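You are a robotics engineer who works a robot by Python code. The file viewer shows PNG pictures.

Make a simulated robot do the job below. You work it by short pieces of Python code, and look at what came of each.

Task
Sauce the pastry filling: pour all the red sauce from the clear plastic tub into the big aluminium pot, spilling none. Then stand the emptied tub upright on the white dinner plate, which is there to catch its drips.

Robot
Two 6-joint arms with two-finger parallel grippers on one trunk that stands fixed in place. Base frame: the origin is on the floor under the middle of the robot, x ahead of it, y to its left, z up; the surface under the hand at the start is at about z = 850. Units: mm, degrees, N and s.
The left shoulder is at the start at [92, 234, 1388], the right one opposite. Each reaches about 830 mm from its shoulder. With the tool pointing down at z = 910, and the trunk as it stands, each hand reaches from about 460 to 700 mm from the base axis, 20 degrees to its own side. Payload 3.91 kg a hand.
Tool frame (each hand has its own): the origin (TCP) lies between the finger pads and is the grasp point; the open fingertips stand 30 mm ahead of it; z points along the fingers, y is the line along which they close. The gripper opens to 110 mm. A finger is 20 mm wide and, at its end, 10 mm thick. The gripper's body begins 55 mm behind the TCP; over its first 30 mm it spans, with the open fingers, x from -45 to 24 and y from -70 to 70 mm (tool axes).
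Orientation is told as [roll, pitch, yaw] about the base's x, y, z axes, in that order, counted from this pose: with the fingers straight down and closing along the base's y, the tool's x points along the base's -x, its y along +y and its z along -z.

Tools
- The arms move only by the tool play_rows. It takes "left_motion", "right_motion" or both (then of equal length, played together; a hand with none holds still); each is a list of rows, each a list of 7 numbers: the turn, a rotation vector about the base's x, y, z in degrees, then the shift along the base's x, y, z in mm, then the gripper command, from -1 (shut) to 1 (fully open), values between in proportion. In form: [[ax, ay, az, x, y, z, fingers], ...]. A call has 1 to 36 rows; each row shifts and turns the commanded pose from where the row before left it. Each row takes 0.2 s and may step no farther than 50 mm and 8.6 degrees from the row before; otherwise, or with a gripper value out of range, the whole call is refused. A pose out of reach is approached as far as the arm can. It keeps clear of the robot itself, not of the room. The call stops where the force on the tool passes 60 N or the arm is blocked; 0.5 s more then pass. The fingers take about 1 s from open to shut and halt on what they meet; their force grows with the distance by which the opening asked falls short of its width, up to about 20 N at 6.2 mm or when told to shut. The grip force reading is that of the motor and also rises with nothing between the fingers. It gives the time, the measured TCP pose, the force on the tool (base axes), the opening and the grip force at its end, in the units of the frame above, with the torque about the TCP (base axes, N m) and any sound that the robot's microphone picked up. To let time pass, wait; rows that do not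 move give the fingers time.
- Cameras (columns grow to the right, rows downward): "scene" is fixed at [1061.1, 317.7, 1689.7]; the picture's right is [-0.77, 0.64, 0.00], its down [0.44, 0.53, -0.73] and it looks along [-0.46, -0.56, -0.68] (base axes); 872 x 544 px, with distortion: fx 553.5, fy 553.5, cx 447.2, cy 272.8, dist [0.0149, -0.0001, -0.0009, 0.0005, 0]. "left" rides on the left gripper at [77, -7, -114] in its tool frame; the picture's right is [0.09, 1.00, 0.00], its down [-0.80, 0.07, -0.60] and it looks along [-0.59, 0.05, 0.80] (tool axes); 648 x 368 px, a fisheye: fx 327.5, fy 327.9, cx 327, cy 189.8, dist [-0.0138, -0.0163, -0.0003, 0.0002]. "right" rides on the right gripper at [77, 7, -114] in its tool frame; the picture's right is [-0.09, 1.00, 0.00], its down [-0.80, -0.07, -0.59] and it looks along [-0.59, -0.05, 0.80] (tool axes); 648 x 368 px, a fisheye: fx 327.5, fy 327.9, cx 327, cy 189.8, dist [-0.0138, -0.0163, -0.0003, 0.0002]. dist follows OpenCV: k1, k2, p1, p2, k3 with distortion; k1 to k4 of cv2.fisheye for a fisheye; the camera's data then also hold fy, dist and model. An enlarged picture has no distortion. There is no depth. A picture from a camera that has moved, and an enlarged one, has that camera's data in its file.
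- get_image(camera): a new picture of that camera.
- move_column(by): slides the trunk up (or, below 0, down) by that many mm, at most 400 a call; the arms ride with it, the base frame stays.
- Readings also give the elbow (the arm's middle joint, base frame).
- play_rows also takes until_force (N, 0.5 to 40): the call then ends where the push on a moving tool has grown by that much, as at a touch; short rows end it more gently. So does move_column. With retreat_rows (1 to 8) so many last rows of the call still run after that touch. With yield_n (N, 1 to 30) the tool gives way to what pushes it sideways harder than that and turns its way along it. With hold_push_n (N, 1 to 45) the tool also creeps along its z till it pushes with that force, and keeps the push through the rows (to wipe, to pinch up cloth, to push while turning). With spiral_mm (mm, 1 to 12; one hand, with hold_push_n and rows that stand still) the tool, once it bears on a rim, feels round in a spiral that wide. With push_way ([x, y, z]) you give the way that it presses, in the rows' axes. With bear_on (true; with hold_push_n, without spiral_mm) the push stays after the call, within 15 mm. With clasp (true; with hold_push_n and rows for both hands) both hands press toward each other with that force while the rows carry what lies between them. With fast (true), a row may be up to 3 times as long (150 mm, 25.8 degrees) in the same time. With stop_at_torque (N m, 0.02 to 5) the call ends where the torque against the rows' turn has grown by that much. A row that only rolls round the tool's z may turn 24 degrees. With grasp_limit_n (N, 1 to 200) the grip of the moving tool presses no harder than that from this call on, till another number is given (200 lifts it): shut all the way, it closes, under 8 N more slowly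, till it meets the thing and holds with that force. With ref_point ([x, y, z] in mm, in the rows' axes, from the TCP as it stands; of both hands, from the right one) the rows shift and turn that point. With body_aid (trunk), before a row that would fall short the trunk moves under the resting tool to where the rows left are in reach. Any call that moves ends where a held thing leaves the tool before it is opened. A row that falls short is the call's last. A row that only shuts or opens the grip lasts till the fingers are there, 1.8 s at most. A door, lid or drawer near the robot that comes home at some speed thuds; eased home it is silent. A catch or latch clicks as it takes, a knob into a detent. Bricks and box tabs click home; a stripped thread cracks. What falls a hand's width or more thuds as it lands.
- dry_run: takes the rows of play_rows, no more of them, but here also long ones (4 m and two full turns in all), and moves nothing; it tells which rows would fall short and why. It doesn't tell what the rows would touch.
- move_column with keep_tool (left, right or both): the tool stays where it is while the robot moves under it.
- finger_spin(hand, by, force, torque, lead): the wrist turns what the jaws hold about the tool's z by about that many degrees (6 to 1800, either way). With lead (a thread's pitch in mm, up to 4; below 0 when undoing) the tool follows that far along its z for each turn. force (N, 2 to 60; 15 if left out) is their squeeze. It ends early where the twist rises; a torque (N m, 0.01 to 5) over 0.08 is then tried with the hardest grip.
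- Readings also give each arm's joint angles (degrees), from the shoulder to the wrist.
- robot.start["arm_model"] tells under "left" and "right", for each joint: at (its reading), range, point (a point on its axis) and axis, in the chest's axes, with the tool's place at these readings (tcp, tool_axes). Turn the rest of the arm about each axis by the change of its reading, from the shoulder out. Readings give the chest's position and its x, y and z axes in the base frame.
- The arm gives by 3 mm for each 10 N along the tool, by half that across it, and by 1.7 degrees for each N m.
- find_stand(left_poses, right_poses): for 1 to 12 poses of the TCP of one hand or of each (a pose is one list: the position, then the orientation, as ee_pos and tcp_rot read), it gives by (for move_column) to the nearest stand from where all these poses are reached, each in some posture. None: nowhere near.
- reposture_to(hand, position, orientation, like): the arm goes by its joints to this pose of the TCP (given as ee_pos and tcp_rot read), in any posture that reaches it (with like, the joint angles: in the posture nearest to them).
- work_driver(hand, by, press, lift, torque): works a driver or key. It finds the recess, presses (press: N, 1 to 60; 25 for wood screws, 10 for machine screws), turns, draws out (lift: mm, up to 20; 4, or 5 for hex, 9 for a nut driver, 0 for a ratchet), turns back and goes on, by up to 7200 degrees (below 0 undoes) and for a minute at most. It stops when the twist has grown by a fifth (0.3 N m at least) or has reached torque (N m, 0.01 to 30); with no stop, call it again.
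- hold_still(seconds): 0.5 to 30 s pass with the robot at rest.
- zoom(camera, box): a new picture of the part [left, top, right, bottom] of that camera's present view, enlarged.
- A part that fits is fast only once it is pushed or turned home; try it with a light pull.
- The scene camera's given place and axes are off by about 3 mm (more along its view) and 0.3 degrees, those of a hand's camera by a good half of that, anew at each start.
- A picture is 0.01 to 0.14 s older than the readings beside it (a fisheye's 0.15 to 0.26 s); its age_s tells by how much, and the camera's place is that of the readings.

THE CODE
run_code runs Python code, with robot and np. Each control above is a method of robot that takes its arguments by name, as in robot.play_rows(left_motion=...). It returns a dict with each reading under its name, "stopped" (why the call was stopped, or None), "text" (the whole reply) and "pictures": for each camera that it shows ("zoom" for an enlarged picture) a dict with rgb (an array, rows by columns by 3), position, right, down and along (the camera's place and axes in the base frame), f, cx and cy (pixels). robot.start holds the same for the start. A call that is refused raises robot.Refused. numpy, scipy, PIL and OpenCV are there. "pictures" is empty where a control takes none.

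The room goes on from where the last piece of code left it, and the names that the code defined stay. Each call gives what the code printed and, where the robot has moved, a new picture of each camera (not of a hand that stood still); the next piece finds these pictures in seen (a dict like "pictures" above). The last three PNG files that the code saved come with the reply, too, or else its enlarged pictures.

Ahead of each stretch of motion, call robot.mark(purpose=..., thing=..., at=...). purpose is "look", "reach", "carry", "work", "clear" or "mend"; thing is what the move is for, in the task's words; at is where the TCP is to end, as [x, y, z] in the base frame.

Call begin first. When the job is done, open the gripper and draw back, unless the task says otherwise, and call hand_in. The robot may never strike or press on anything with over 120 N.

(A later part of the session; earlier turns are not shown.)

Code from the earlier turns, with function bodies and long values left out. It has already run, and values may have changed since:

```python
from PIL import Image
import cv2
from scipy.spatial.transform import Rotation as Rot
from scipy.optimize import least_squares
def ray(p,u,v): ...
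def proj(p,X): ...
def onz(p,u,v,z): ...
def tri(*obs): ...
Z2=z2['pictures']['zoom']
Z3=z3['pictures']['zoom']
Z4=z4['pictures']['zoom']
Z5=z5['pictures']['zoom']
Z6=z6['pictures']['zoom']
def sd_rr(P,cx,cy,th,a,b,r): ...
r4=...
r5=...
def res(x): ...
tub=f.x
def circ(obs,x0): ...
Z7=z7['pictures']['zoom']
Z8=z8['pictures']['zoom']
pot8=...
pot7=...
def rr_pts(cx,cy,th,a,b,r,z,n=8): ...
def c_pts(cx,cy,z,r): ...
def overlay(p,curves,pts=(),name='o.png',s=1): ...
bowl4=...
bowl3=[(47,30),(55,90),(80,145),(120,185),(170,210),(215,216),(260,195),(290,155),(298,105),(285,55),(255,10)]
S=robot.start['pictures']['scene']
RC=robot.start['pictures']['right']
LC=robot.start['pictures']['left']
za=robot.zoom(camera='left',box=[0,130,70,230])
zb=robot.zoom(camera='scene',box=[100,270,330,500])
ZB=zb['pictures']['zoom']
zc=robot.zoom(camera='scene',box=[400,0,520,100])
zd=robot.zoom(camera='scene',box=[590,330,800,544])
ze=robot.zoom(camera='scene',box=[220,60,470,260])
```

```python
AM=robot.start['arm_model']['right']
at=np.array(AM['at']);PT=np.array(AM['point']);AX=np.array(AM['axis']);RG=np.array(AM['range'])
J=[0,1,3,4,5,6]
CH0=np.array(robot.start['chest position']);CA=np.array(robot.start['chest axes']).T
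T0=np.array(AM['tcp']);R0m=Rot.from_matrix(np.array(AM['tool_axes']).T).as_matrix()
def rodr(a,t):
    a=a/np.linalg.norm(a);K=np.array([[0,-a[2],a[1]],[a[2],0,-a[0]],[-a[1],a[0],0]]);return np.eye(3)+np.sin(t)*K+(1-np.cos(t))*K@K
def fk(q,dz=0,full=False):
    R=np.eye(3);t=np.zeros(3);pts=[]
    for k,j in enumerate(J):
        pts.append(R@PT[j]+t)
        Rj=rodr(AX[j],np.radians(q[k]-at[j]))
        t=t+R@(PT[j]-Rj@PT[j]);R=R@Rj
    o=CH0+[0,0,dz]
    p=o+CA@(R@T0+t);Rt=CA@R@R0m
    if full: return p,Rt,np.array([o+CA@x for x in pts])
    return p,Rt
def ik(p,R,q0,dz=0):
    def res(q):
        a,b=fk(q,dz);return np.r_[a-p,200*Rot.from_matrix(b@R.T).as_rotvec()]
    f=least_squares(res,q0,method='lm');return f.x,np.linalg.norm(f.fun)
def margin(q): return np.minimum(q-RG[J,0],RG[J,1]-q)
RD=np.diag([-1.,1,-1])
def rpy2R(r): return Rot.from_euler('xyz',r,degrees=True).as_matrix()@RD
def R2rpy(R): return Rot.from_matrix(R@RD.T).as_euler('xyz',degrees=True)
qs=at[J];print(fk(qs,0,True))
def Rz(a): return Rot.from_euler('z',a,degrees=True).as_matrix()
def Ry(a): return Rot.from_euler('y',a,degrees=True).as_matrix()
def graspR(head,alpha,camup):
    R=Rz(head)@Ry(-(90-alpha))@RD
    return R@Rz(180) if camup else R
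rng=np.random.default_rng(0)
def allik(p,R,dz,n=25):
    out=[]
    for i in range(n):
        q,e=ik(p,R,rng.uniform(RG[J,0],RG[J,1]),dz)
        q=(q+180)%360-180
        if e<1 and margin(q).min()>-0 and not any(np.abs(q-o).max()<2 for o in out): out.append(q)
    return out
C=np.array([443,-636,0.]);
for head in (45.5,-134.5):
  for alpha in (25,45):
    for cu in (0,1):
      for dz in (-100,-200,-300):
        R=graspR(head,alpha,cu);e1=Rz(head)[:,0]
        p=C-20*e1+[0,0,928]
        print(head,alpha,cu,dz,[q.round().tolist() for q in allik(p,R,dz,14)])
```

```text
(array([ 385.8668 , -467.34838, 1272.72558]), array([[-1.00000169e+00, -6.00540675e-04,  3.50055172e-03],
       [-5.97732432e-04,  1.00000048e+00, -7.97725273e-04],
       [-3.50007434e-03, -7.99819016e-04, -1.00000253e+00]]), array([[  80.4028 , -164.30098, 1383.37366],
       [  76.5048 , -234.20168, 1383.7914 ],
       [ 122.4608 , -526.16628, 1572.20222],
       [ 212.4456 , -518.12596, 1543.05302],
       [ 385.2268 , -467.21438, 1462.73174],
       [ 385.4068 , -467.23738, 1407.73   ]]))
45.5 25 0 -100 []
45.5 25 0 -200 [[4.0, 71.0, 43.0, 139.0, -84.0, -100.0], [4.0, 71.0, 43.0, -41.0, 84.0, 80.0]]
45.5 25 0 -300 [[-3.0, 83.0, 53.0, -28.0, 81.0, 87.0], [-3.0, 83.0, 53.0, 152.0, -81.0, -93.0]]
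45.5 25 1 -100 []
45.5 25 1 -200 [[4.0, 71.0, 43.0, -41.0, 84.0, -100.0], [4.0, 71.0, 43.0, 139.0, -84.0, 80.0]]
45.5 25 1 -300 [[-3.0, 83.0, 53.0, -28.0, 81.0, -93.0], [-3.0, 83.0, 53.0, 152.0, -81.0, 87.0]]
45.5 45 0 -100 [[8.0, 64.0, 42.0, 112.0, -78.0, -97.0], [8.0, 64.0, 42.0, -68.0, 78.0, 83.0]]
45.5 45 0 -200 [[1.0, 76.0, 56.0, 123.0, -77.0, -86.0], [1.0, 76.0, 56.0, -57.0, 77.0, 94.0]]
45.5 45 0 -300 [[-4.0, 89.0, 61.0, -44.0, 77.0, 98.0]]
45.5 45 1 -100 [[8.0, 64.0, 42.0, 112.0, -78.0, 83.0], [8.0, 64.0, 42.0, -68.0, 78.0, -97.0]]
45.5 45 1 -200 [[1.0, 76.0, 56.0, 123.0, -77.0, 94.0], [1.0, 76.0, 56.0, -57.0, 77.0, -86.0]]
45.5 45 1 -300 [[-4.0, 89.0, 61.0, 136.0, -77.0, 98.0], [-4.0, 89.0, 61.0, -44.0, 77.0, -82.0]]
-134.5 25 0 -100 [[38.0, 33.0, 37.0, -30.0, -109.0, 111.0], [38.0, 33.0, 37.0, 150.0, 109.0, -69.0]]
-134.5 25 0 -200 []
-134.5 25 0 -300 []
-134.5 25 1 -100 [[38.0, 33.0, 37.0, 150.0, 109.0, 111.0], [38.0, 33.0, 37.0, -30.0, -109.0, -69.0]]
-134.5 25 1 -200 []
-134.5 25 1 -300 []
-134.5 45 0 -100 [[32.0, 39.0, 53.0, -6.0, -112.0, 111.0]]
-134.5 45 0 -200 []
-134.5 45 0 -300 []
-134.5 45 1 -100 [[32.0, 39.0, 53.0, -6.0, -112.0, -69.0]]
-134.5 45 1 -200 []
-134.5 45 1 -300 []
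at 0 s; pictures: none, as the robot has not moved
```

```python
H=90.;A_,B_,RR=68.,46.5,20.
def tubR(psi,beta,th):
    d=Rz(psi+beta)[:,0];a=np.cross([0,0,1],d)
    return rodr(a,np.radians(th))@Rz(psi)
def lipT(beta):
    b=np.radians(beta);return np.array([A_-RR+RR*np.cos(b),np.sign(beta)*(B_-RR)+RR*np.sin(b),H])
def follow(poses,q0,dz):
    qs=[];q=q0
    for p,R in poses:
        q,e=ik(p,R,q,dz)
        if e>1: return None
        qs.append(q)
    return np.array(qs)
def interp(a,b,n):
    rv=Rot.from_matrix(b[1]@a[1].T).as_rotvec()
    return [(a[0]+(b[0]-a[0])*t,Rot.from_rotvec(rv*t).as_matrix()@a[1]) for t in np.linspace(0,1,n+1)[1:]]
POT=np.array([832,-126,972.])
np.set_printoptions(linewidth=200,suppress=True)
for alpha in (20,):
 for cu in (1,):
  for dz in (-200,-240):
    G=graspR(0,alpha,cu);g=np.array([-34,0,50.])
    Rt=Rz(45.5);p0=np.array([443,-636,875])+Rt@g
    qg,e=ik(p0,Rt@G,np.array([4,71,43,139,-84,80.]),dz);qp,e2=ik(p0-Rt@G[:,2]*85,Rt@G,qg,dz)
    print('dz',dz,'grasp',qg.round(),round(e,1),'pre',qp.round(),round(e2,1))
    for psi in (10,30,45,60):
      for beta in (50,-50):
        d=Rz(psi+beta)[:,0];L=POT-35*d+[0,0,60]
        ps=[]
        for th in range(0,131,10):
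            R=tubR(psi,beta,th);ps.append((L+R@(g-lipT(beta)),R@G))
        path=interp((p0,Rt@G),ps[0],10)+ps[1:]
        Q=follow(path,qg,dz)
        if Q is None: print(psi,beta,'fail');continue
        print(psi,beta,Q[9].round(),Q[15].round(),Q[-1].round(),'marg',np.array([margin(q) for q in Q]).min().round(),'elbow',fk(Q[9],dz,True)[2][2].round(),fk(Q[-1],dz,True)[2][2].round())
    for psi in (0,20,45,60,75):
        R=Rz(psi);p=np.array([579,-361,848])+R@g
        Q=follow(interp((p0,Rt@G),(p,R@G),10),qg,dz);print('place',psi,Q[-1].round(),fk(Q[-1],dz,True)[2][[2,3,4]].round().tolist())
```

```text
dz -200 grasp [  7.  69.  35. 141. -91.  76.] 0.0 pre [  20.   72.    7.  131. -109.   67.] 7.0
10 50 fail
10 -50 fail
30 50 [ 41.  22.  72.  55. -50. 148.] [ 61.  13.  74.   2. -89. 130.] [ 79. -10.  30. -64. -83. 110.] marg 13.0 elbow [ 336. -342.  961.] [ 415. -102. 1123.]
30 -50 fail
45 50 [ 54.  26.  43.  81. -58. 115.] [ 64.  18.  64.  18. -81. 115.] [ 66.  -9.  57. -57. -73.  90.] marg 14.0 elbow [ 385. -345. 1029.] [ 398. -127. 1050.]
45 -50 fail
60 50 fail
60 -50 fail
place 0 [ -1.  30. 115.  15. -42. 198.] [[92.0, -411.0, 881.0], [185.0, -401.0, 896.0], [366.0, -361.0, 963.0]]
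place 20 [ -1.  43. 106.  61. -32. 162.] [[93.0, -472.0, 926.0], [188.0, -469.0, 928.0], [379.0, -434.0, 963.0]]
place 45 [  7.  48.  87. 107. -51. 114.] [[139.0, -492.0, 953.0], [232.0, -509.0, 947.0], [429.0, -511.0, 963.0]]
place 60 [ 17.  47.  72. 113. -72. 100.] [[188.0, -484.0, 961.0], [278.0, -513.0, 952.0], [473.0, -545.0, 963.0]]
place 75 [ 29.  44.  53. 109. -93.  89.] [[252.0, -465.0, 979.0], [336.0, -506.0, 963.0], [524.0, -566.0, 963.0]]
dz -240 grasp [  3.  74.  42. 147. -88.  80.] 0.0 pre [  23.   75.    7.  130. -112.   70.] 0.2
10 50 fail
10 -50 fail
30 50 [ 44.  24.  74.  54. -54. 153.] [ 65.  14.  73.   3. -93. 130.] [ 83.  -9.  31. -62. -84. 107.] marg 14.0 elbow [ 346. -348.  935.] [ 419. -102. 1104.]
30 -50 fail
45 50 [ 56.  27.  47.  78. -61. 121.] [ 68.  19.  62.  19. -84. 116.] [ 70.  -8.  57. -55. -75.  87.] marg 15.0 elbow [ 388. -350. 1000.] [ 409. -128. 1033.]
45 -50 fail
60 50 fail
60 -50 fail
place 0 [  1.  35. 119.  16. -48. 202.] [[106.0, -433.0, 856.0], [196.0, -417.0, 881.0], [366.0, -361.0, 963.0]]
place 20 [ -0.  48. 110.  58. -34. 172.] [[100.0, -494.0, 909.0], [194.0, -484.0, 917.0], [379.0, -434.0, 963.0]]
place 45 [  8.  52.  91. 108. -50. 120.] [[139.0, -510.0, 934.0], [234.0, -521.0, 935.0], [429.0, -511.0, 963.0]]
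place 60 [ 17.  50.  76. 114. -71. 106.] [[187.0, -499.0, 938.0], [278.0, -524.0, 937.0], [473.0, -545.0, 963.0]]
place 75 [ 29.  47.  59. 112. -92.  95.] [[248.0, -477.0, 950.0], [335.0, -515.0, 944.0], [524.0, -566.0, 963.0]]
at 0 s; pictures: none, as the robot has not moved
```

```python
DZ=-210;ALPHA=20
G=graspR(0,ALPHA,1);g=np.array([-34,0,50.])
def boxpts(lo,hi,n=5):
    X=np.stack(np.meshgrid(*[np.linspace(a,b,n) for a,b in zip(lo,hi)]),-1).reshape(-1,3);return X
def handpts(w):
    return np.concatenate([boxpts([-10,w/2,-55],[10,w/2+15,30]),boxpts([-10,-w/2-15,-55],[10,-w/2,30]),boxpts([-24,-70,-105],[24,70,-55],7),boxpts([-45,-18,-100],[-20,18,-55]),boxpts([20,-20,-145],[100,32,-92]),boxpts([-42,-42,-150],[42,42,-105]),boxpts([-55,-55,-240],[55,55,-150])])
TUBP=np.concatenate([rr_pts(0,0,0,A_+2-9*(1-t),B_+2-9*(1-t),RR,H*t,5) for t in np.linspace(0,1,7)])
def segd(P,a,b):
    a=np.array(a,float);b=np.array(b,float);t=np.clip((P-a)@(b-a)/((b-a)@(b-a)),0,1);return np.linalg.norm(P-a-t[:,None]*(b-a),axis=1)
def d_pot(P):
    r=np.linalg.norm(P[:,:2]-POT[:2],axis=1);return np.hypot(np.maximum(np.abs(r-121)-6,0),np.maximum(P[:,2]-POT[2],0)).min()
SP=[[845,-108,872],[692,-168,1005]]
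def d_spoon(P): return segd(P,*SP).min()-11
def d_box(P): return ((P[:,:2]-[972,-168])@np.array([-0.78,0.62])).min()
Rt=Rz(45.5);pg=np.array([443,-636,875])+Rt@g;ppre=pg+Rt@np.array([-45,0,85.])
ps0=(np.array([390.9,-468.8,1270.1+DZ]),RD)
path=interp(ps0,(ppre,Rt@G),12);Q=follow(path,at[J],DZ)
print(np.degrees(Rot.from_matrix(Rt@G@RD.T).as_rotvec()))
for (p,R),q in zip(path,Q): print(p.round(),q.round(),(p+handpts(110)@R.T)[:,2].min().round(),fk(q,DZ,True)[2][[2,4]].round().tolist())
for psi,beta in ((38,55),):
    d=Rz(psi+beta)[:,0];q=np.array([50,24,55,70,-55,130.])
    for th in range(0,131,10):
        zl=np.interp(th,[0,30,55,75,95,130],[1105,1080,1040,1018,1005,1005])
        L=np.r_[np.array([832,-126])-42*d[:2],zl];R=tubR(psi,beta,th);o=L-R@lipT(beta);p=o+R@g
        q,e=ik(p,R@G,q,DZ)
        T=o+TUBP@R.T;Hn=p+handpts(86)@(R@G).T
        print(th,p.round(),q.round(),round(e,1),'tub',round(d_pot(T)),round(d_spoon(T)),round(d_box(T)),'hand',round(d_pot(Hn)),round(d_spoon(Hn)))
print('heap',onz(Z8,530,320,860).round())
```

```text
[  79.7828507    33.45572588 -113.9417192 ]
[ 391. -487. 1056.] [-18. 124. 103. 128. -67.  14.] 1018.0 [[131.0, -528.0, 1358.0], [398.0, -510.0, 1244.0]]
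[ 390. -506. 1052.] [-22. 122.  96. 136. -70.  13.] 1007.0 [[133.0, -533.0, 1347.0], [401.0, -552.0, 1236.0]]
[ 390. -525. 1048.] [-28. 122.  88. 146. -72.  12.] 997.0 [[140.0, -535.0, 1341.0], [400.0, -593.0, 1224.0]]
[ 390. -543. 1043.] [-36. 123.  80. 158. -75.  10.] 989.0 [[152.0, -535.0, 1336.0], [395.0, -633.0, 1211.0]]
[ 390. -562. 1039.] [-45. 125.  72. 171. -79.   8.] 983.0 [[168.0, -533.0, 1329.0], [386.0, -671.0, 1195.0]]
[ 389. -581. 1035.] [-56. 127.  64. 184. -85.   8.] 979.0 [[186.0, -532.0, 1317.0], [374.0, -705.0, 1178.0]]
[ 389. -599. 1031.] [-67. 128.  56. 199. -92.   9.] 977.0 [[203.0, -533.0, 1298.0], [358.0, -736.0, 1159.0]]
[ 389. -618. 1027.] [-80. 130.  48. 213. -99.  14.] 977.0 [[216.0, -535.0, 1272.0], [341.0, -762.0, 1141.0]]
[ 388. -636. 1023.] [ -92.  131.   40.  229. -106.   21.] 978.0 [[222.0, -538.0, 1242.0], [321.0, -784.0, 1122.0]]
[ 388. -655. 1018.] [-105.  133.   33.  246. -111.   31.] 981.0 [[220.0, -542.0, 1211.0], [301.0, -800.0, 1105.0]]
[ 388. -674. 1014.] [-116.  134.   26.  262. -113.   44.] 985.0 [[211.0, -546.0, 1183.0], [281.0, -812.0, 1089.0]]
[ 388. -692. 1010.] [-125.  134.   22.  276. -113.   56.] 987.0 [[199.0, -550.0, 1162.0], [262.0, -820.0, 1075.0]]
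0 [ 787. -259. 1065.] [ 53.  28.  62.  68. -59. 140.] 0.0 tub 43 78 21 hand 75 79
10 [ 787. -265. 1073.] [ 55.  28.  63.  59. -64. 138.] 0.0 tub 44 90 22 hand 72 83
20 [ 787. -268. 1081.] [ 57.  28.  65.  51. -68. 136.] 0.0 tub 43 101 14 hand 70 87
30 [ 787. -267. 1090.] [ 59.  26.  66.  42. -72. 134.] 0.0 tub 40 107 8 hand 70 92
40 [ 787. -264. 1090.] [ 60.  24.  68.  33. -76. 130.] 0.0 tub 30 104 5 hand 64 91
50 [ 787. -258. 1090.] [ 60.  21.  70.  23. -78. 126.] 0.0 tub 26 98 3 hand 58 87
60 [ 786. -250. 1091.] [ 61.  18.  71.  13. -81. 121.] 0.0 tub 26 90 4 hand 56 76
70 [ 786. -239. 1093.] [ 61.  14.  72.   3. -82. 115.] 0.0 tub 30 81 7 hand 56 67
80 [ 785. -225. 1095.] [ 62.  10.  72.  -8. -82. 110.] 0.0 tub 37 74 11 hand 59 58
90 [ 784. -211. 1097.] [ 62.   5.  71. -18. -81. 105.] 0.0 tub 44 68 18 hand 61 51
100 [ 784. -195. 1099.] [ 62.   1.  70. -29. -79. 100.] 0.0 tub 51 65 26 hand 65 46
110 [ 783. -178. 1102.] [ 62.  -3.  68. -39. -76.  96.] 0.0 tub 61 63 35 hand 72 45
120 [ 782. -161. 1102.] [ 61.  -6.  65. -49. -72.  93.] 0.0 tub 69 62 45 hand 78 44
130 [ 781. -144. 1099.] [ 60.  -9.  62. -60. -68.  92.] 0.0 tub 74 60 56 hand 58 43
heap [790. -97. 860.]
at 0 s; pictures: none, as the robot has not moved
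```

```python
print('blue foot',onz(ZB,622,420,842).round(),'blue top',onz(ZB,571,275,1025).round(),'black low',onz(ZB,575,333,1025).round(),'cloth',[onz(ZB,508,102,z).round() for z in (1180,1220,1260)])
def d_box(P):
    d=P[:,:2]-[955,-200];u=d@[0.62,0.78];v=d@[0.78,-0.62];return np.hypot(np.minimum(u,0),np.minimum(v,0)).min()
phi=ppre-[0,0,DZ]
q1,e=ik(phi,Rt@G,np.array([5,75,35,140,-90,76.]),0);print(phi,R2rpy(Rt@G),q1.round(),e)
for t in np.linspace(0,1,11):
    p,R,P=fk(at[J]+(q1-at[J])*t,0,True);print(p.round(),R[:,2].round(2),(p+handpts(110)@R.T)[:,2].min().round(),P[[2,4]].round().tolist())
def rows_from(path,start,grip):
    rows=[];p0,R0=start
    for i,(p,R) in enumerate(path):
        rows.append([*np.degrees(Rot.from_matrix(R@R0.T).as_rotvec()).tolist(),*(np.array(p)-p0).tolist(),float(grip if np.isscalar(grip) else grip[i])]);p0,R0=np.array(p),R
    return rows
st=(np.array(robot.start['right_ee_pos']),rpy2R(robot.start['right_tcp_rot']))
print(robot.dry_run(right_motion=rows_from(interp(st,(phi,Rt@G),20),st,1))['text'])
def pose6(p,R): return [*map(float,p),*map(float,R2rpy(R))]
PP=[pose6(ppre,Rt@G),pose6(pg,Rt@G),pose6(np.array([579,-361,848])+Rz(45)@g,Rz(45)@G)]
psi,beta=38,55;d=Rz(psi+beta)[:,0]
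for th in (0,45,90,130):
    zl=np.interp(th,[0,30,55,75,95,130],[1105,1080,1040,1018,1005,1005])
    L=np.r_[np.array([832,-126])-42*d[:2],zl];R=tubR(psi,beta,th);PP.append(pose6(L+R@(g-lipT(beta)),R@G))
print(robot.find_stand(right_poses=PP)['text'])
```

```text
blue foot [ 956. -212.  842.] blue top [ 956. -204. 1025.] black low [ 973. -165. 1025.] cloth [array([ 956., -204., 1180.]), array([ 964., -163., 1220.]), array([ 973., -122., 1260.])]
[ 387.62816812 -692.34678548 1220.        ] [   0.    70.  -134.5] [  1.  80.  36. 152. -95.  80.] 1.9182249512527706e-12
[ 386. -467. 1273.] [ 0. -0. -1.] 1243.0 [[122.0, -526.0, 1572.0], [385.0, -467.0, 1463.0]]
[ 401. -492. 1281.] [ 0.04  0.09 -1.  ] 1244.0 [[115.0, -540.0, 1551.0], [392.0, -509.0, 1470.0]]
[ 411. -517. 1287.] [ 0.09  0.18 -0.98] 1243.0 [[109.0, -552.0, 1528.0], [394.0, -552.0, 1473.0]]
[ 418. -543. 1290.] [ 0.15  0.28 -0.95] 1240.0 [[104.0, -562.0, 1505.0], [390.0, -595.0, 1471.0]]
[ 422. -568. 1291.] [ 0.21  0.37 -0.9 ] 1235.0 [[100.0, -571.0, 1480.0], [382.0, -639.0, 1463.0]]
[ 422. -593. 1288.] [ 0.28  0.46 -0.84] 1230.0 [[97.0, -577.0, 1455.0], [369.0, -680.0, 1448.0]]
[ 420. -617. 1282.] [ 0.36  0.54 -0.77] 1224.0 [[96.0, -581.0, 1429.0], [352.0, -719.0, 1427.0]]
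[ 415. -639. 1272.] [ 0.43  0.6  -0.67] 1219.0 [[96.0, -584.0, 1402.0], [332.0, -753.0, 1400.0]]
[ 407. -660. 1258.] [ 0.51  0.64 -0.57] 1213.0 [[98.0, -584.0, 1376.0], [310.0, -782.0, 1367.0]]
[ 398. -678. 1241.] [ 0.59  0.67 -0.46] 1207.0 [[100.0, -583.0, 1350.0], [287.0, -804.0, 1328.0]]
[ 388. -692. 1220.] [ 0.66  0.67 -0.34] 1197.0 [[104.0, -579.0, 1324.0], [262.0, -820.0, 1285.0]]
right hand would fall short: row 9, 10, 11, 12, 13, 14, 15, 16, 17, 18, 19, 20 (row 9: joint 4 at its end (1 is at the shoulder); short by 13.0 mm and 7.0 degrees; another posture of the arm reaches the last pose; with body_aid the robot looks for a place from which the rows are in reach)
by: None
at 0 s; pictures: scene
```

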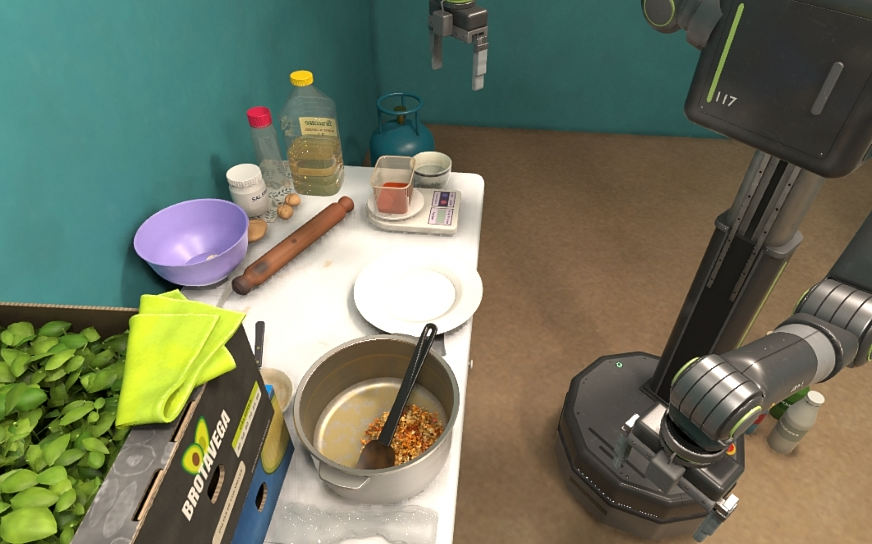

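```python
for P_ in PP:
    r=robot.find_stand(right_poses=[P_]);print(np.round(P_),r['text'])
for idx in ([0,1],[0,1,2],[0,1,2,3],[0,1,2,3,4],[0,1,2,3,4,5],[3,4,5],[3,4,5,6]):
    print(idx,robot.find_stand(right_poses=[PP[i] for i in idx])['text'])
jp=[fk(at[J]+(q1-at[J])*t,0) for t in np.linspace(0,1,25)]
print(robot.dry_run(right_motion=rows_from(jp[1:],jp[0],1))['text'])
```

```text
[ 388. -692. 1010.    0.   70. -134.] by: None
[ 419. -660.  925.    0.   70. -134.] by: -400.0
[ 555. -385.  898.    0.   70. -135.] by: -200.0
[ 787. -259. 1065.    0.   70. -142.] by: -200.0
[ 787. -262. 1090.   43.   32. -106.] by: -100.0
[ 784. -211. 1097.   57.  -11. -104.] by: -200.0
[ 781. -144. 1099.   73.  -49. -112.] by: -200.0
[0, 1] by: None
[0, 1, 2] by: None
[0, 1, 2, 3] by: None
[0, 1, 2, 3, 4] by: None
[0, 1, 2, 3, 4, 5] by: None
[3, 4, 5] by: -200.0
[3, 4, 5, 6] by: -200.0
right hand would fall short: row 14, 15, 16, 17 (row 14: joint 4 at its end (1 is at the shoulder); short by 6.0 mm and 3.0 degrees; another posture of the arm reaches the last pose; with body_aid the robot looks for a place from which the rows are in reach)
at 0 s; pictures: scene
```

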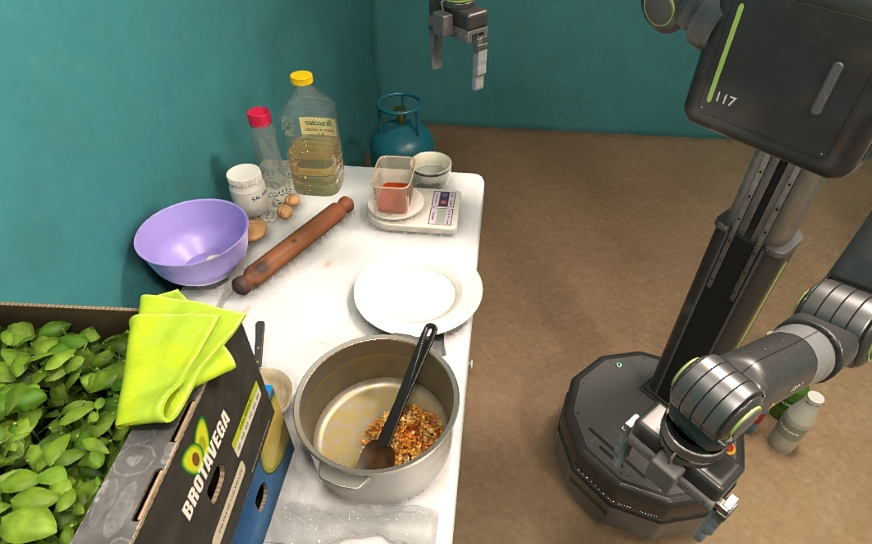

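```python
for z in (400,500,600,700,800,900,1000):
    X=onz(S,399,102,z);print(X.round(),proj(RC,X).round())
print('under left hand',[proj(LC,[642,y,z]).round().tolist() for y in (160,234,310) for z in (900,780)])
zf=robot.zoom(camera='right',box=[20,0,220,200])
zg=robot.zoom(camera='left',box=[200,0,460,230])
```

```text
[ -425. -1866.   400.] [[  1. -51.]]
[ -310. -1697.   500.] [[  3. -47.]]
[ -195. -1528.   600.] [[  7. -42.]]
[  -80. -1358.   700.] [[ 12. -35.]]
[   36. -1189.   800.] [[ 19. -24.]]
[  151. -1020.   900.] [[32. -6.]]
[ 266. -850. 1000.] [[59. 25.]]
under left hand [[[232.0, 78.0]], [[260.0, 47.0]], [[326.0, 83.0]], [[327.0, 51.0]], [[421.0, 94.0]], [[394.0, 58.0]]]
at 0 s; pictures: 035_zoom.png, 036_zoom.png
```

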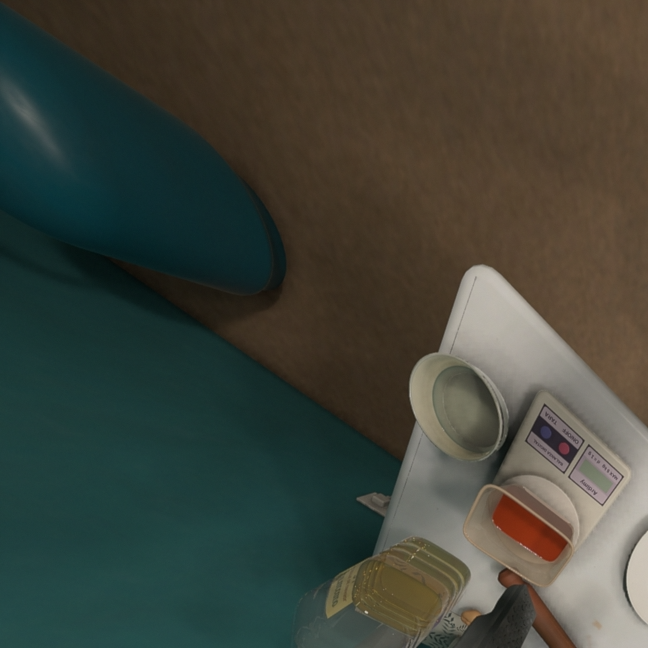

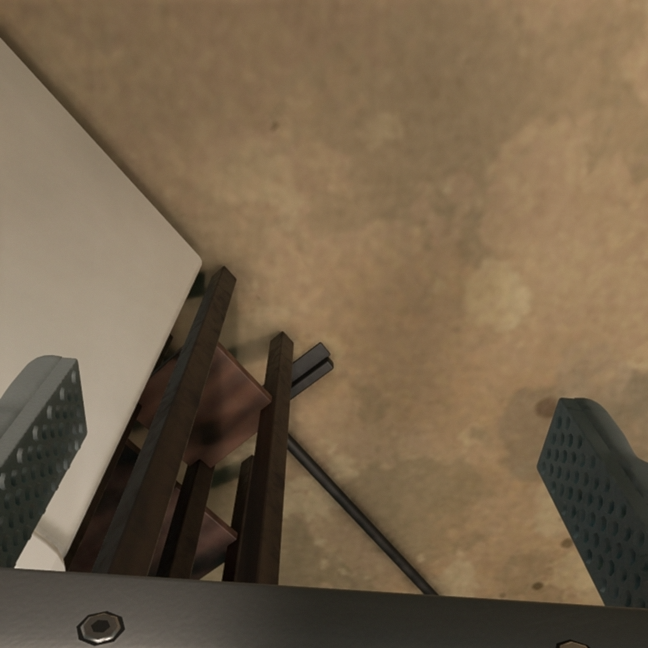

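```python
robot.mark(purpose='reach',thing='clear plastic tub',at=[float(x) for x in pg])
like=[q1[0],q1[1],0,q1[2],q1[3],q1[4],q1[5]]
r=robot.reposture_to(hand='right',position=[float(x) for x in phi],orientation=[float(x) for x in R2rpy(Rt@G)],like=[float(x) for x in like])
print(r['text'])
```

```text
time: 2.9
left_ee_pos: [641.7, 234.6, 1029.0]
left_tcp_rot: [0.1, 0.1, 0.0]
left_wrist_force: [0.9, -1.3, 0.0]
left_wrist_torque: [-0.02, 0.03, -0.03]
left_gripper_width: 110.1
left_grip_force: 0.1
left_joint angles: [45.3, 9.9, 0.0, 62.1, 11.7, -106.2, 6.5]
left_elbow: [357.4, 264.3, 1158.9]
right_ee_pos: [389.3, -695.5, 1218.8]
right_tcp_rot: [0.1, 70.0, -134.5]
right_wrist_force: [0.4, -0.2, -0.7]
right_wrist_torque: [0.03, 0.02, 0.02]
right_gripper_width: 110.1
right_grip_force: 0.1
right_joint angles: [-0.9, 80.8, 0.0, 38.1, 154.2, -94.0, 80.0]
right_elbow: [100.0, -582.5, 1326.2]
trunk travel left (down, up): [-878.0, 62.0]
chest position: [5.2, -4.1, 1383.4]
chest axes: [[1.0, 0.0, -0.0038], [0.0, 1.0, 0.0022], [0.0038, -0.0022, 1.0]]
at 3 s; pictures: scene, right
```

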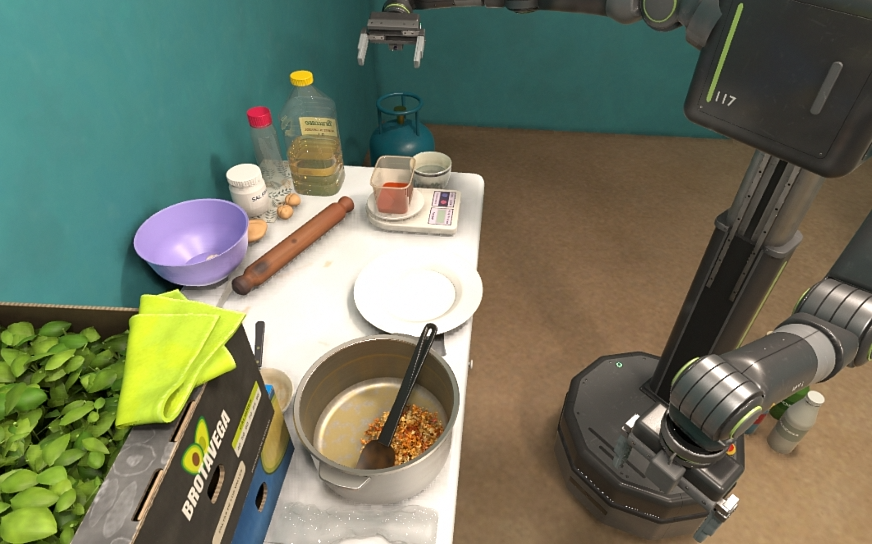

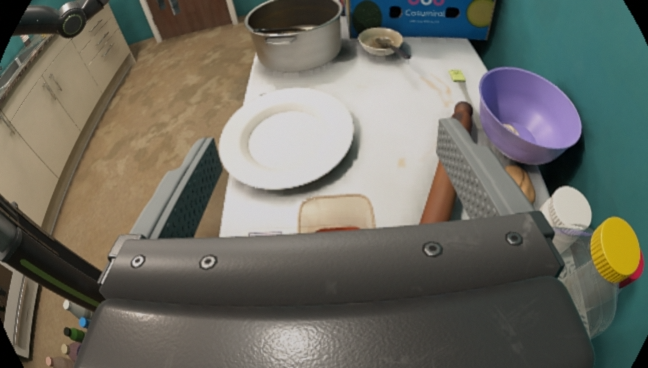

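```python
R1=seen['right']
Y1=robot.zoom(camera='right',box=[230,0,360,90])['pictures']['zoom']
Y2=robot.zoom(camera='right',box=[210,75,390,245])['pictures']['zoom']
Y3=robot.zoom(camera='scene',box=[340,0,450,80])['pictures']['zoom']
```

```text
at 3 s; pictures: 039_zoom.png, 040_zoom.png, 041_zoom.png
```

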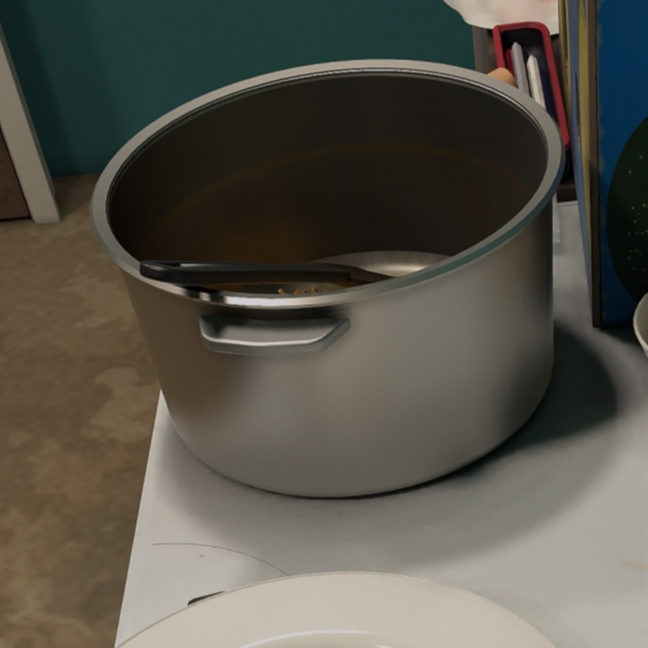

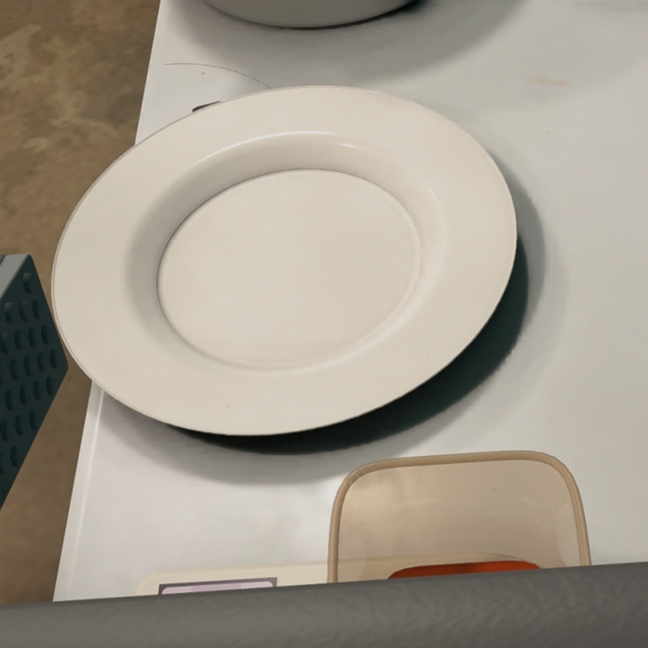

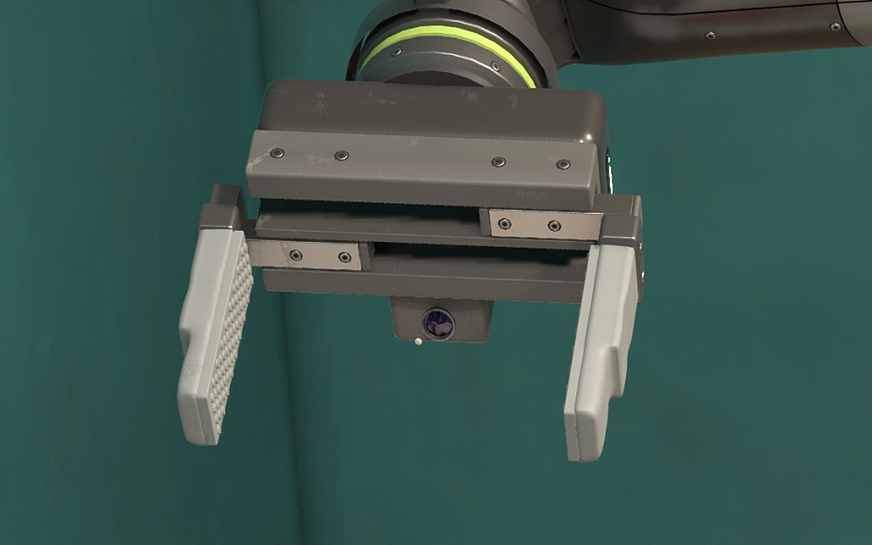

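```python
potY=[(90,212),(105,168),(150,124),(220,89),(300,66),(380,59),(460,67),(520,92),(555,125),(564,160),(552,198),(510,238),(440,275),(360,298),(280,307),(200,302),(140,280),(103,247)]
print('pot',circ([(Z8,pot8),(Y1,potY)],[836,-120,980,123]))
print('spoon tip',tri((Z8,576,23),(Y1,140,266)))
print('spoon neck',tri((Z8,445,350),(Y1,352,274)))
plY=[(52,290),(70,218),(130,150),(220,101),(320,85),(420,105),(490,157),(517,235),(495,312),(430,381),(340,422),(250,435),(160,420),(90,378)]
pl6=[(300,147),(380,163),(450,215),(482,290),(400,481),(330,523),(250,539),(160,520),(90,465),(57,370),(80,277),(140,205),(220,160)]
print('plate',circ([(Y2,plY),(Z6,pl6)],[579,-361,866,136]))
wY=[(159,280),(175,232),(230,187),(305,169),(370,183),(410,218),(420,255),(395,315),(330,358),(260,368),(200,350),(168,315)]
w6=[(275,238),(345,259),(384,325),(370,385),(320,440),(250,461),(180,438),(144,370),(160,305),(210,256)]
print('well',circ([(Y2,wY),(Z6,w6)],[579,-361,850,80]))
rY=[(333,575),(336,515),(343,484),(365,468),(420,461),(480,457),(525,455),(555,463),(573,488),(581,525),(586,560)]
def res(x):
    P=np.array([onz(Y2,u,v,x[6]) for u,v in rY]+[onz(Z5,u,v,x[6]) for u,v in r5]);return sd_rr(P,*x[:6])
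f=least_squares(res,tub);print(f.x.round(1),np.degrees(f.x[2]),np.abs(f.fun).max())
def cur(r): return np.array(r['right_ee_pos'],float),rpy2R(r['right_tcp_rot'])
p,R=cur(r)
print(proj(Y3,p+np.array([[10,55,30],[-10,55,30],[10,-55,30],[-10,-55,30]])@R.T).round())
```

```text
pot (array([ 830.2, -127.6,  965.4,  127.8]), np.float64(5.1))
spoon tip (array([ 683.3, -171.2,  994.3]), [6.8, 6.8])
spoon neck (array([851.7, -99.5, 890.5]), [2.7, 2.7])
plate (array([ 575.7, -361.9,  871.6,  136. ]), np.float64(2.1))
well (array([ 575.2, -362. ,  853.4,   79. ]), np.float64(2.8))
[ 440.9 -634.7    0.8   67.3   46.1   20.5  971.8] 46.17828116518997 1.551305740234767
[[202. 368.]
 [213. 419.]
 [553. 381.]
 [558. 432.]]
at 3 s; pictures: none, as the robot has not moved
```

```python
robot.mark(purpose='reach',thing='clear plastic tub',at=[418,-659,932])
r=robot.move_column(by=-205);DZ=-205
print(r['text'])
X1=robot.zoom(camera='right',box=[200,40,460,260])['pictures']['zoom']
X2=robot.zoom(camera='scene',box=[345,100,450,230])['pictures']['zoom']
```

```text
time: 6.0
left_ee_pos: [640.7, 233.8, 823.2]
left_tcp_rot: [0.1, 0.1, 0.0]
left_wrist_force: [0.7, 1.9, 0.0]
left_wrist_torque: [0.02, -0.01, 0.01]
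left_gripper_width: 110.1
left_grip_force: 0.0
left_joint angles: [45.5, 9.9, 0.0, 61.9, 11.7, -106.2, 6.6]
left_elbow: [357.0, 264.8, 952.5]
right_ee_pos: [388.4, -694.0, 1014.0]
right_tcp_rot: [-0.2, 70.0, -134.7]
right_wrist_force: [0.9, -0.7, 0.0]
right_wrist_torque: [0.0, -0.01, 0.0]
right_gripper_width: 110.1
right_grip_force: 0.0
right_joint angles: [-0.6, 80.9, 0.0, 38.0, 154.0, -94.2, 80.2]
right_elbow: [98.4, -580.0, 1123.8]
trunk travel left (down, up): [-673.0, 267.0]
chest position: [5.2, -2.3, 1178.5]
chest axes: [[1.0, 0.0, -0.0035], [0.0, 1.0, 0.0022], [0.0035, -0.0022, 1.0]]
at 6 s; pictures: scene, right, left, 043_zoom.png, 044_zoom.png
```

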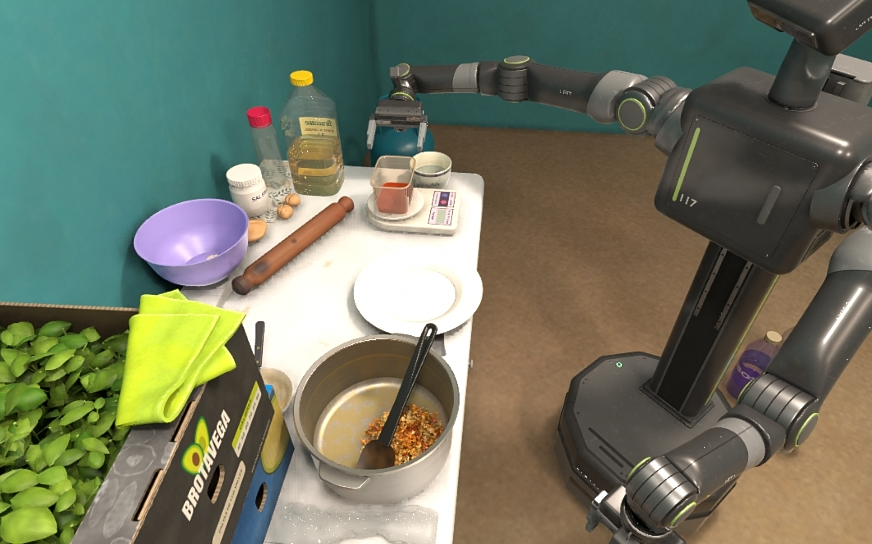

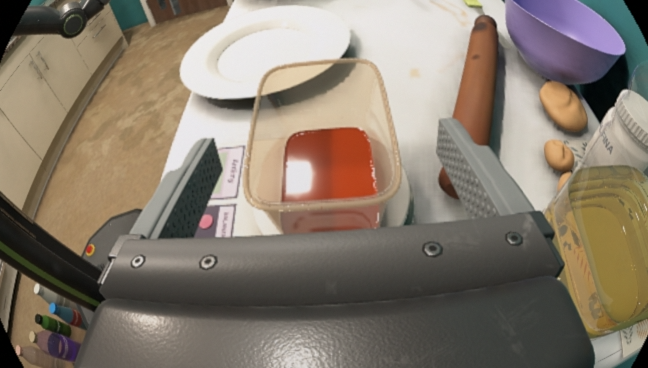

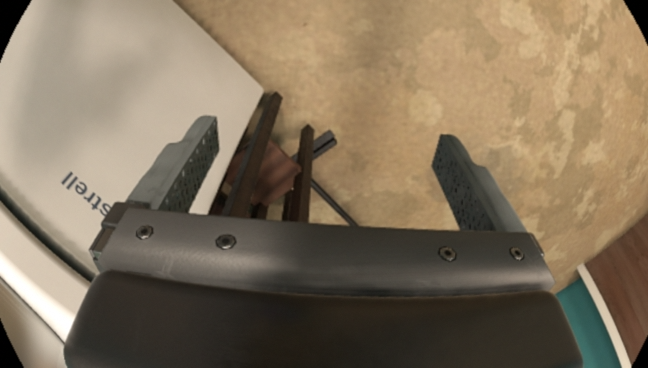

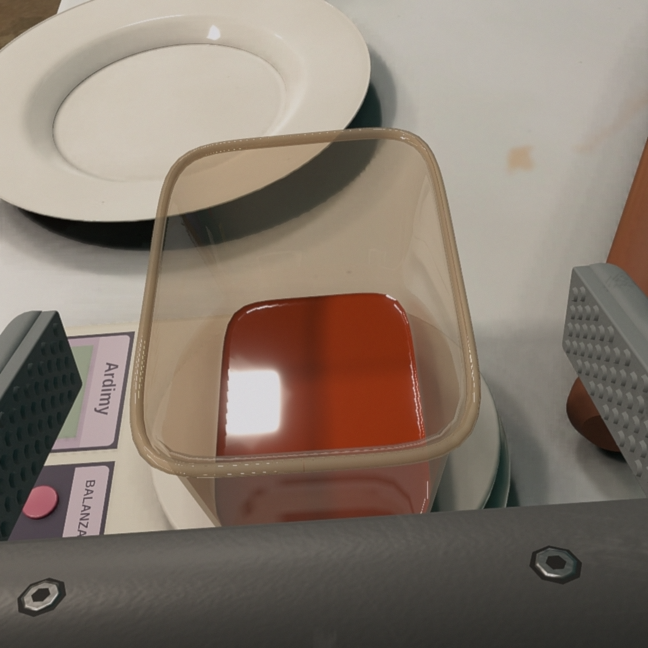

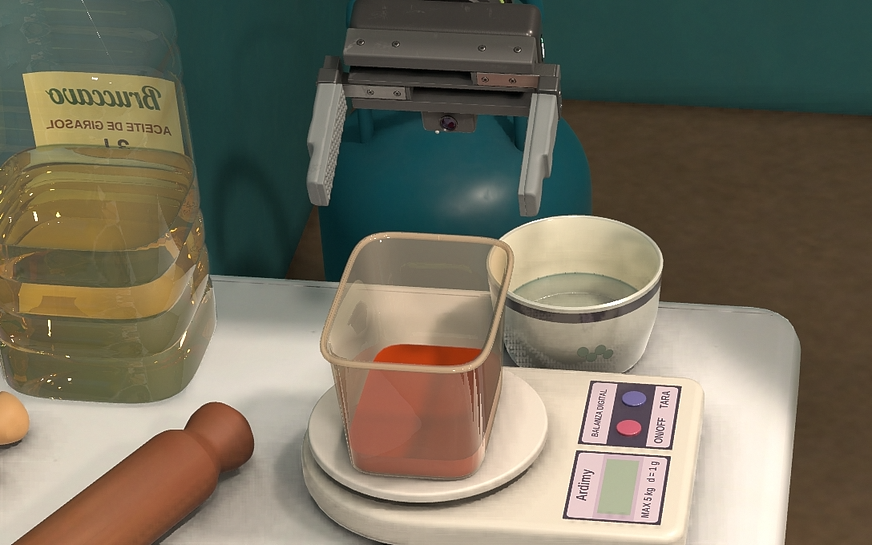

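```python
rX=[(300,138),(370,133),(405,136),(428,155),(440,195),(455,270),(470,350),(474,400),(463,433),(430,453),(370,461),(290,468),(210,470),(165,464),(142,443),(137,405),(145,320),(156,240),(167,185),(185,158),(220,147)]
pa,Ra=p,R   # pose of the previous pictures
pb,Rb=cur(r)
FT=np.array([[10,55,30],[-10,55,30],[10,-55,30],[-10,-55,30.]])
print(proj(X2,pb+FT@Rb.T).round(),proj(X1,pb+FT@Rb.T).round())
def adj(p,d):
    M=np.array([p['right'],p['down'],p['along']]).T;M2=M@Rot.from_rotvec(np.radians(d[:3])).as_matrix()
    q=dict(p);q['right'],q['down'],q['along']=M2.T;q['position']=p['position']+M@d[3:6];return q
def onzs(p,pts,z):
    pts=np.array(pts,float);d=((pts[:,:1]-p['cx'])/p['f'])*p['right']+((pts[:,1:]-p['cy'])/p['f'])*p['down']+p['along']
    return p['position']+d*((z-p['position'][2])/d[:,2:])
pl2=[(375,100),(400,52),(450,20),(500,12),(560,22),(610,55),(626,100),(610,143),(570,173),(450,182),(400,155)]
w2=[(430,107),(455,68),(505,56),(555,72),(574,105),(555,142),(500,158),(450,144)]
plX=[(0,197),(50,216),(110,222),(200,209),(290,174),(350,120),(370,70),(355,25)]
wX=[(53,130),(70,92),(120,58),(190,42),(255,54),(283,82),(75,168),(125,181)]
def res(x,show=False):
    ds,dh=x[:6],x[6:12];t=x[12:19];pl=x[19:23];w=x[23:25];po=x[25:29]
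    s=lambda p:adj(p,ds);h=lambda p:adj(p,dh)
    o={}
    o['prior']=np.r_[ds[:3]/0.3,ds[3:]/[3,3,5],dh[:3]/0.18,dh[3:]/[1.8,1.8,2.5]]
    o['tub']=np.concatenate([sd_rr(onzs(p,q,t[6]),*t[:6]) for p,q in ((s(Z4),r4),(h(Z5),r5),(h(Y2),rY),(h(X1),rX))])/0.8
    cr=lambda obs,c,z,rad:np.concatenate([np.linalg.norm(onzs(p,q,z)[:,:2]-c,axis=1)-rad for p,q in obs])
    o['plate']=cr(((s(Z2),pl2),(h(Z6),pl6),(h(Y2),plY),(h(X1),plX)),pl[:2],pl[2],pl[3])/1.5
    o['well']=cr(((s(Z2),w2),(h(Z6),w6),(h(Y2),wY),(h(X1),wX)),pl[:2],w[0],w[1])/1.5
    o['pot']=cr(((s(Z8),pot8),(h(Y1),potY)),po[:2],po[2],po[3])/1.5
    o['ft']=np.r_[(proj(s(Y3),pa+FT@Ra.T)-[(208,398),(217,444),(565,414),(568,460)]).ravel()/5,(proj(s(X2),pb+FT@Rb.T)-[(324,184),(328,206),(519,193),(520,215)]).ravel()/3]
    if show: print({k:np.abs(v).max().round(1) for k,v in o.items()})
    return np.concatenate(list(o.values()))
f=least_squares(res,np.r_[np.zeros(12),441,-635,0.8,67,46,20,972,576,-362,871,136,853,79,830,-127,968,127]);res(f.x,True)
BA=f.x;DS,DH=BA[:6],BA[6:12]
print(DS.round(2),DH.round(2));print('tub',BA[12:19].round(1),np.degrees(BA[14]));print('plate',BA[19:25].round(1),'pot',BA[25:].round(1))
sc=lambda p:adj(p,DS);hc=lambda p:adj(p,DH)
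print('spoon tip',tri((sc(Z8),576,23),(hc(Y1),140,266)),'neck',tri((sc(Z8),445,350),(hc(Y1),352,274)))
print('platter',circ([(sc(Z4),[(211,385),(230,340),(240,445),(300,485),(400,503),(500,485),(570,440),(599,380),(580,330),(545,300)]),(hc(Z5),[(290,138),(370,114),(450,127),(520,170),(575,245),(598,340),(588,410)])],[430,-610,875,70]))
print('bowl',circ([(sc(Z4),bowl4),(hc(Z3),bowl3)],[310,-705,905,55]))
t=BA[12:19]
sauce=[(hc(X1),[(226,330),(237,309),(300,296),(370,292),(400,305),(412,340),(422,420),(218,430)]),(hc(Z5),[(224,300),(240,340),(340,410),(440,478),(475,489),(505,470),(535,428),(255,230)]),(sc(Z4),[(330,265),(360,253),(440,257),(490,261)])]
f=least_squares(lambda x:np.concatenate([sd_rr(onzs(p,q,x[3]),t[0],t[1],t[2],*x[:3]) for p,q in sauce]),[60,40,15,900]);print('sauce',f.x.round(1),np.abs(f.fun).max())
Rtub=Rz(np.degrees(t[2]))
print('bottom',((onzs(sc(Z4),[(285,450),(305,462),(380,467),(460,470),(485,461),(497,440),(520,335)],882)-[t[0],t[1],0])@Rtub).round(1))
```

```text
[[324. 169.]
 [330. 192.]
 [516. 177.]
 [519. 200.]] [[567. 265.]
 [557. 345.]
 [ 71. 305.]
 [ 95. 380.]]
{'prior': np.float64(1.9), 'tub': np.float64(1.6), 'plate': np.float64(1.4), 'well': np.float64(1.3), 'pot': np.float64(1.5), 'ft': np.float64(1.2)}
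[ 0.34  0.14 -0.57 -0.53 -3.63  5.32] [-0.06 -0.11  0.2   0.72 -2.13  3.76]
tub [ 440.6 -632.7    0.8   67.1   45.7   20.2  971.7] 45.28093474684297
plate [ 573.9 -363.4  875.1  134.2  857.5   78.2] pot [ 823.8 -133.3  968.2  126.7]
spoon tip (array([ 678. , -177.8,  998.2]), [4.0, 4.0]) neck (array([ 844.7, -105.3,  894.1]), [5.6, 5.6])
platter (array([ 440.6, -632. ,  886.9,   70.6]), np.float64(1.9))
bowl (array([ 291.5, -679.2,  916.2,   56.4]), np.float64(5.1))
sauce [ 56.8  38.4  17.5 903.1] 1.3519027880537315
bottom [[ 39.2 -37.5 882. ]
 [ 45.4 -29.2 882. ]
 [ 45.5  -2.3 882. ]
 [ 44.2  26.2 882. ]
 [ 38.   34.2 882. ]
 [ 25.2  36.6 882. ]
 [-40.2  35.6 882. ]]
at 6 s; pictures: none, as the robot has not moved
```

```python
bowl3=[(47,30),(55,90),(80,145),(120,185),(170,210),(215,216),(255,196),(278,155),(282,105),(268,55),(238,8)]
bw,e=circ([(sc(Z4),bowl4),(hc(Z3),bowl3)],[310,-705,905,55]);print(bw,e)
overlay(hc(Z3),[c_pts(*bw)],bowl3,'a.png')
TC=np.array([t[0],t[1],889.]);H=84.;A_,B_,RR=67.,45.7,20.
ALPHA=21;G=graspR(0,ALPHA,1);g=np.array([-30,0,50.])
pg=TC+Rtub@g;Rg=Rtub@G
BW=c_pts(*bw)
dense=np.concatenate([boxpts([-24,-70,-105],[24,70,-55],20),boxpts([-45,-17,-100],[-20,17,-55],15),boxpts([-42,-30,-150],[42,30,-105],10)])
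Hn=pg+dense@Rg.T
print('bowl clearance',np.linalg.norm(Hn[:,None]-BW[None],axis=2).min())
def ease(n): 
    u=np.linspace(0,1,n+1)[1:];return u*u*(3-2*u)
def bez(P,u):
    P=[np.array(x,float) for x in P]
    while len(P)>1: P=[a+(b-a)*u for a,b in zip(P[:-1],P[1:])]
    return P[0]
def slerp(Ra,Rb,u): return Rot.from_rotvec(Rot.from_matrix(Rb@Ra.T).as_rotvec()*u).as_matrix()@Ra
st=cur(r);print('now in tub frame',((st[0]-TC)@Rtub).round(1))
path=[(bez([st[0],TC+Rtub@[-55,0,75],pg],u),slerp(st[1],Rg,u)) for u in ease(9)]
rows=rows_from(path,st,1)
print(robot.dry_run(right_motion=rows)['text'],pg)
```

```text
[ 290.3 -683.2  913.9   55.5] 2.0
bowl clearance 10.501237940402953
now in tub frame [-80.3  -6.1 125. ]
every row is in reach [ 419.47944124 -653.97026477  939.        ]
at 6 s; pictures: scene, a.png
```

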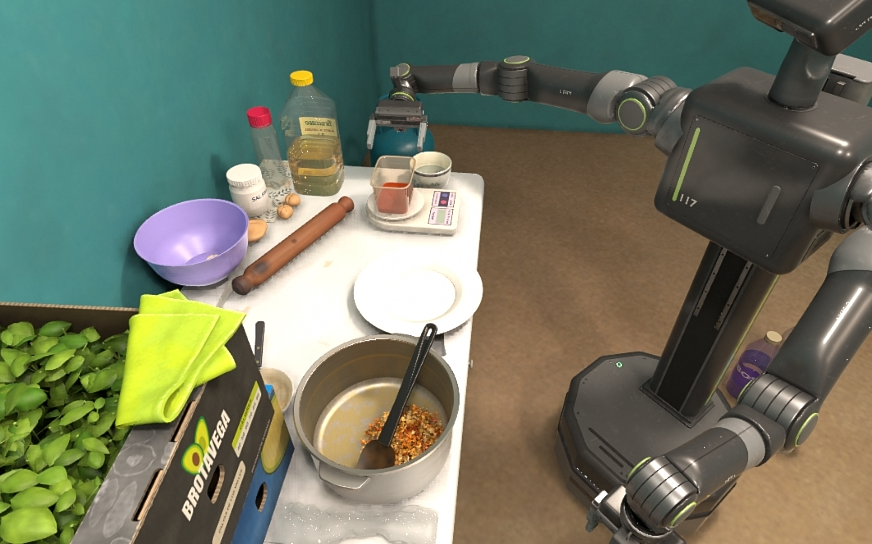

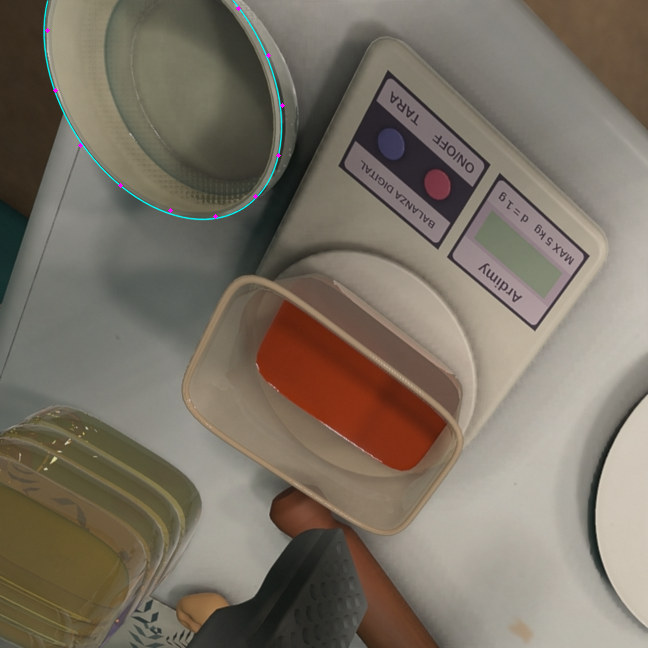

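```python
s0=(st[0]-TC)@Rtub
path=[]
for i,u in enumerate(ease(10)):
    x=bez([s0,[-62,0,80],g],u);x[1]=s0[1]*max(0,1-(i+1)/2.5)
    path.append((TC+Rtub@x,slerp(st[1],Rg,u)))
robot.mark(purpose='reach',thing='clear plastic tub',at=pg.tolist())
r=robot.play_rows(right_motion=rows_from(path,st,1))
print(r['text']);print(((cur(r)[0]-TC)@Rtub).round(1))
X3=robot.zoom(camera='scene',box=[345,120,460,230])['pictures']['zoom']
```

```text
time: 8.5
left_ee_pos: [638.7, 234.3, 822.8]
left_tcp_rot: [0.1, 0.1, 0.0]
left_wrist_force: [0.2, -0.5, 0.4]
left_wrist_torque: [-0.01, 0.02, 0.03]
left_gripper_width: 110.1
left_grip_force: 0.0
left_joint angles: [45.4, 9.9, 0.0, 62.0, 11.6, -106.2, 6.6]
left_elbow: [356.1, 264.6, 951.1]
right_ee_pos: [420.1, -652.9, 938.3]
right_tcp_rot: [-0.5, 69.1, -135.1]
right_wrist_force: [-0.7, 0.1, 0.9]
right_wrist_torque: [-0.04, -0.01, 0.0]
right_gripper_width: 110.1
right_grip_force: 0.1
right_joint angles: [0.1, 72.7, 0.0, 45.1, 147.2, -84.8, 79.0]
right_elbow: [100.5, -568.0, 1074.6]
right joints allow a turn about the tool's z of: [90.0, -250.0]
trunk travel left (down, up): [-673.0, 267.0]
chest position: [5.5, -2.3, 1178.4]
chest axes: [[1.0, 0.0, -0.0037], [0.0, 1.0, 0.0022], [0.0037, -0.0022, 1.0]]
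[-28.8   0.3  49.3]
at 9 s; pictures: scene, right, 049_zoom.png
```

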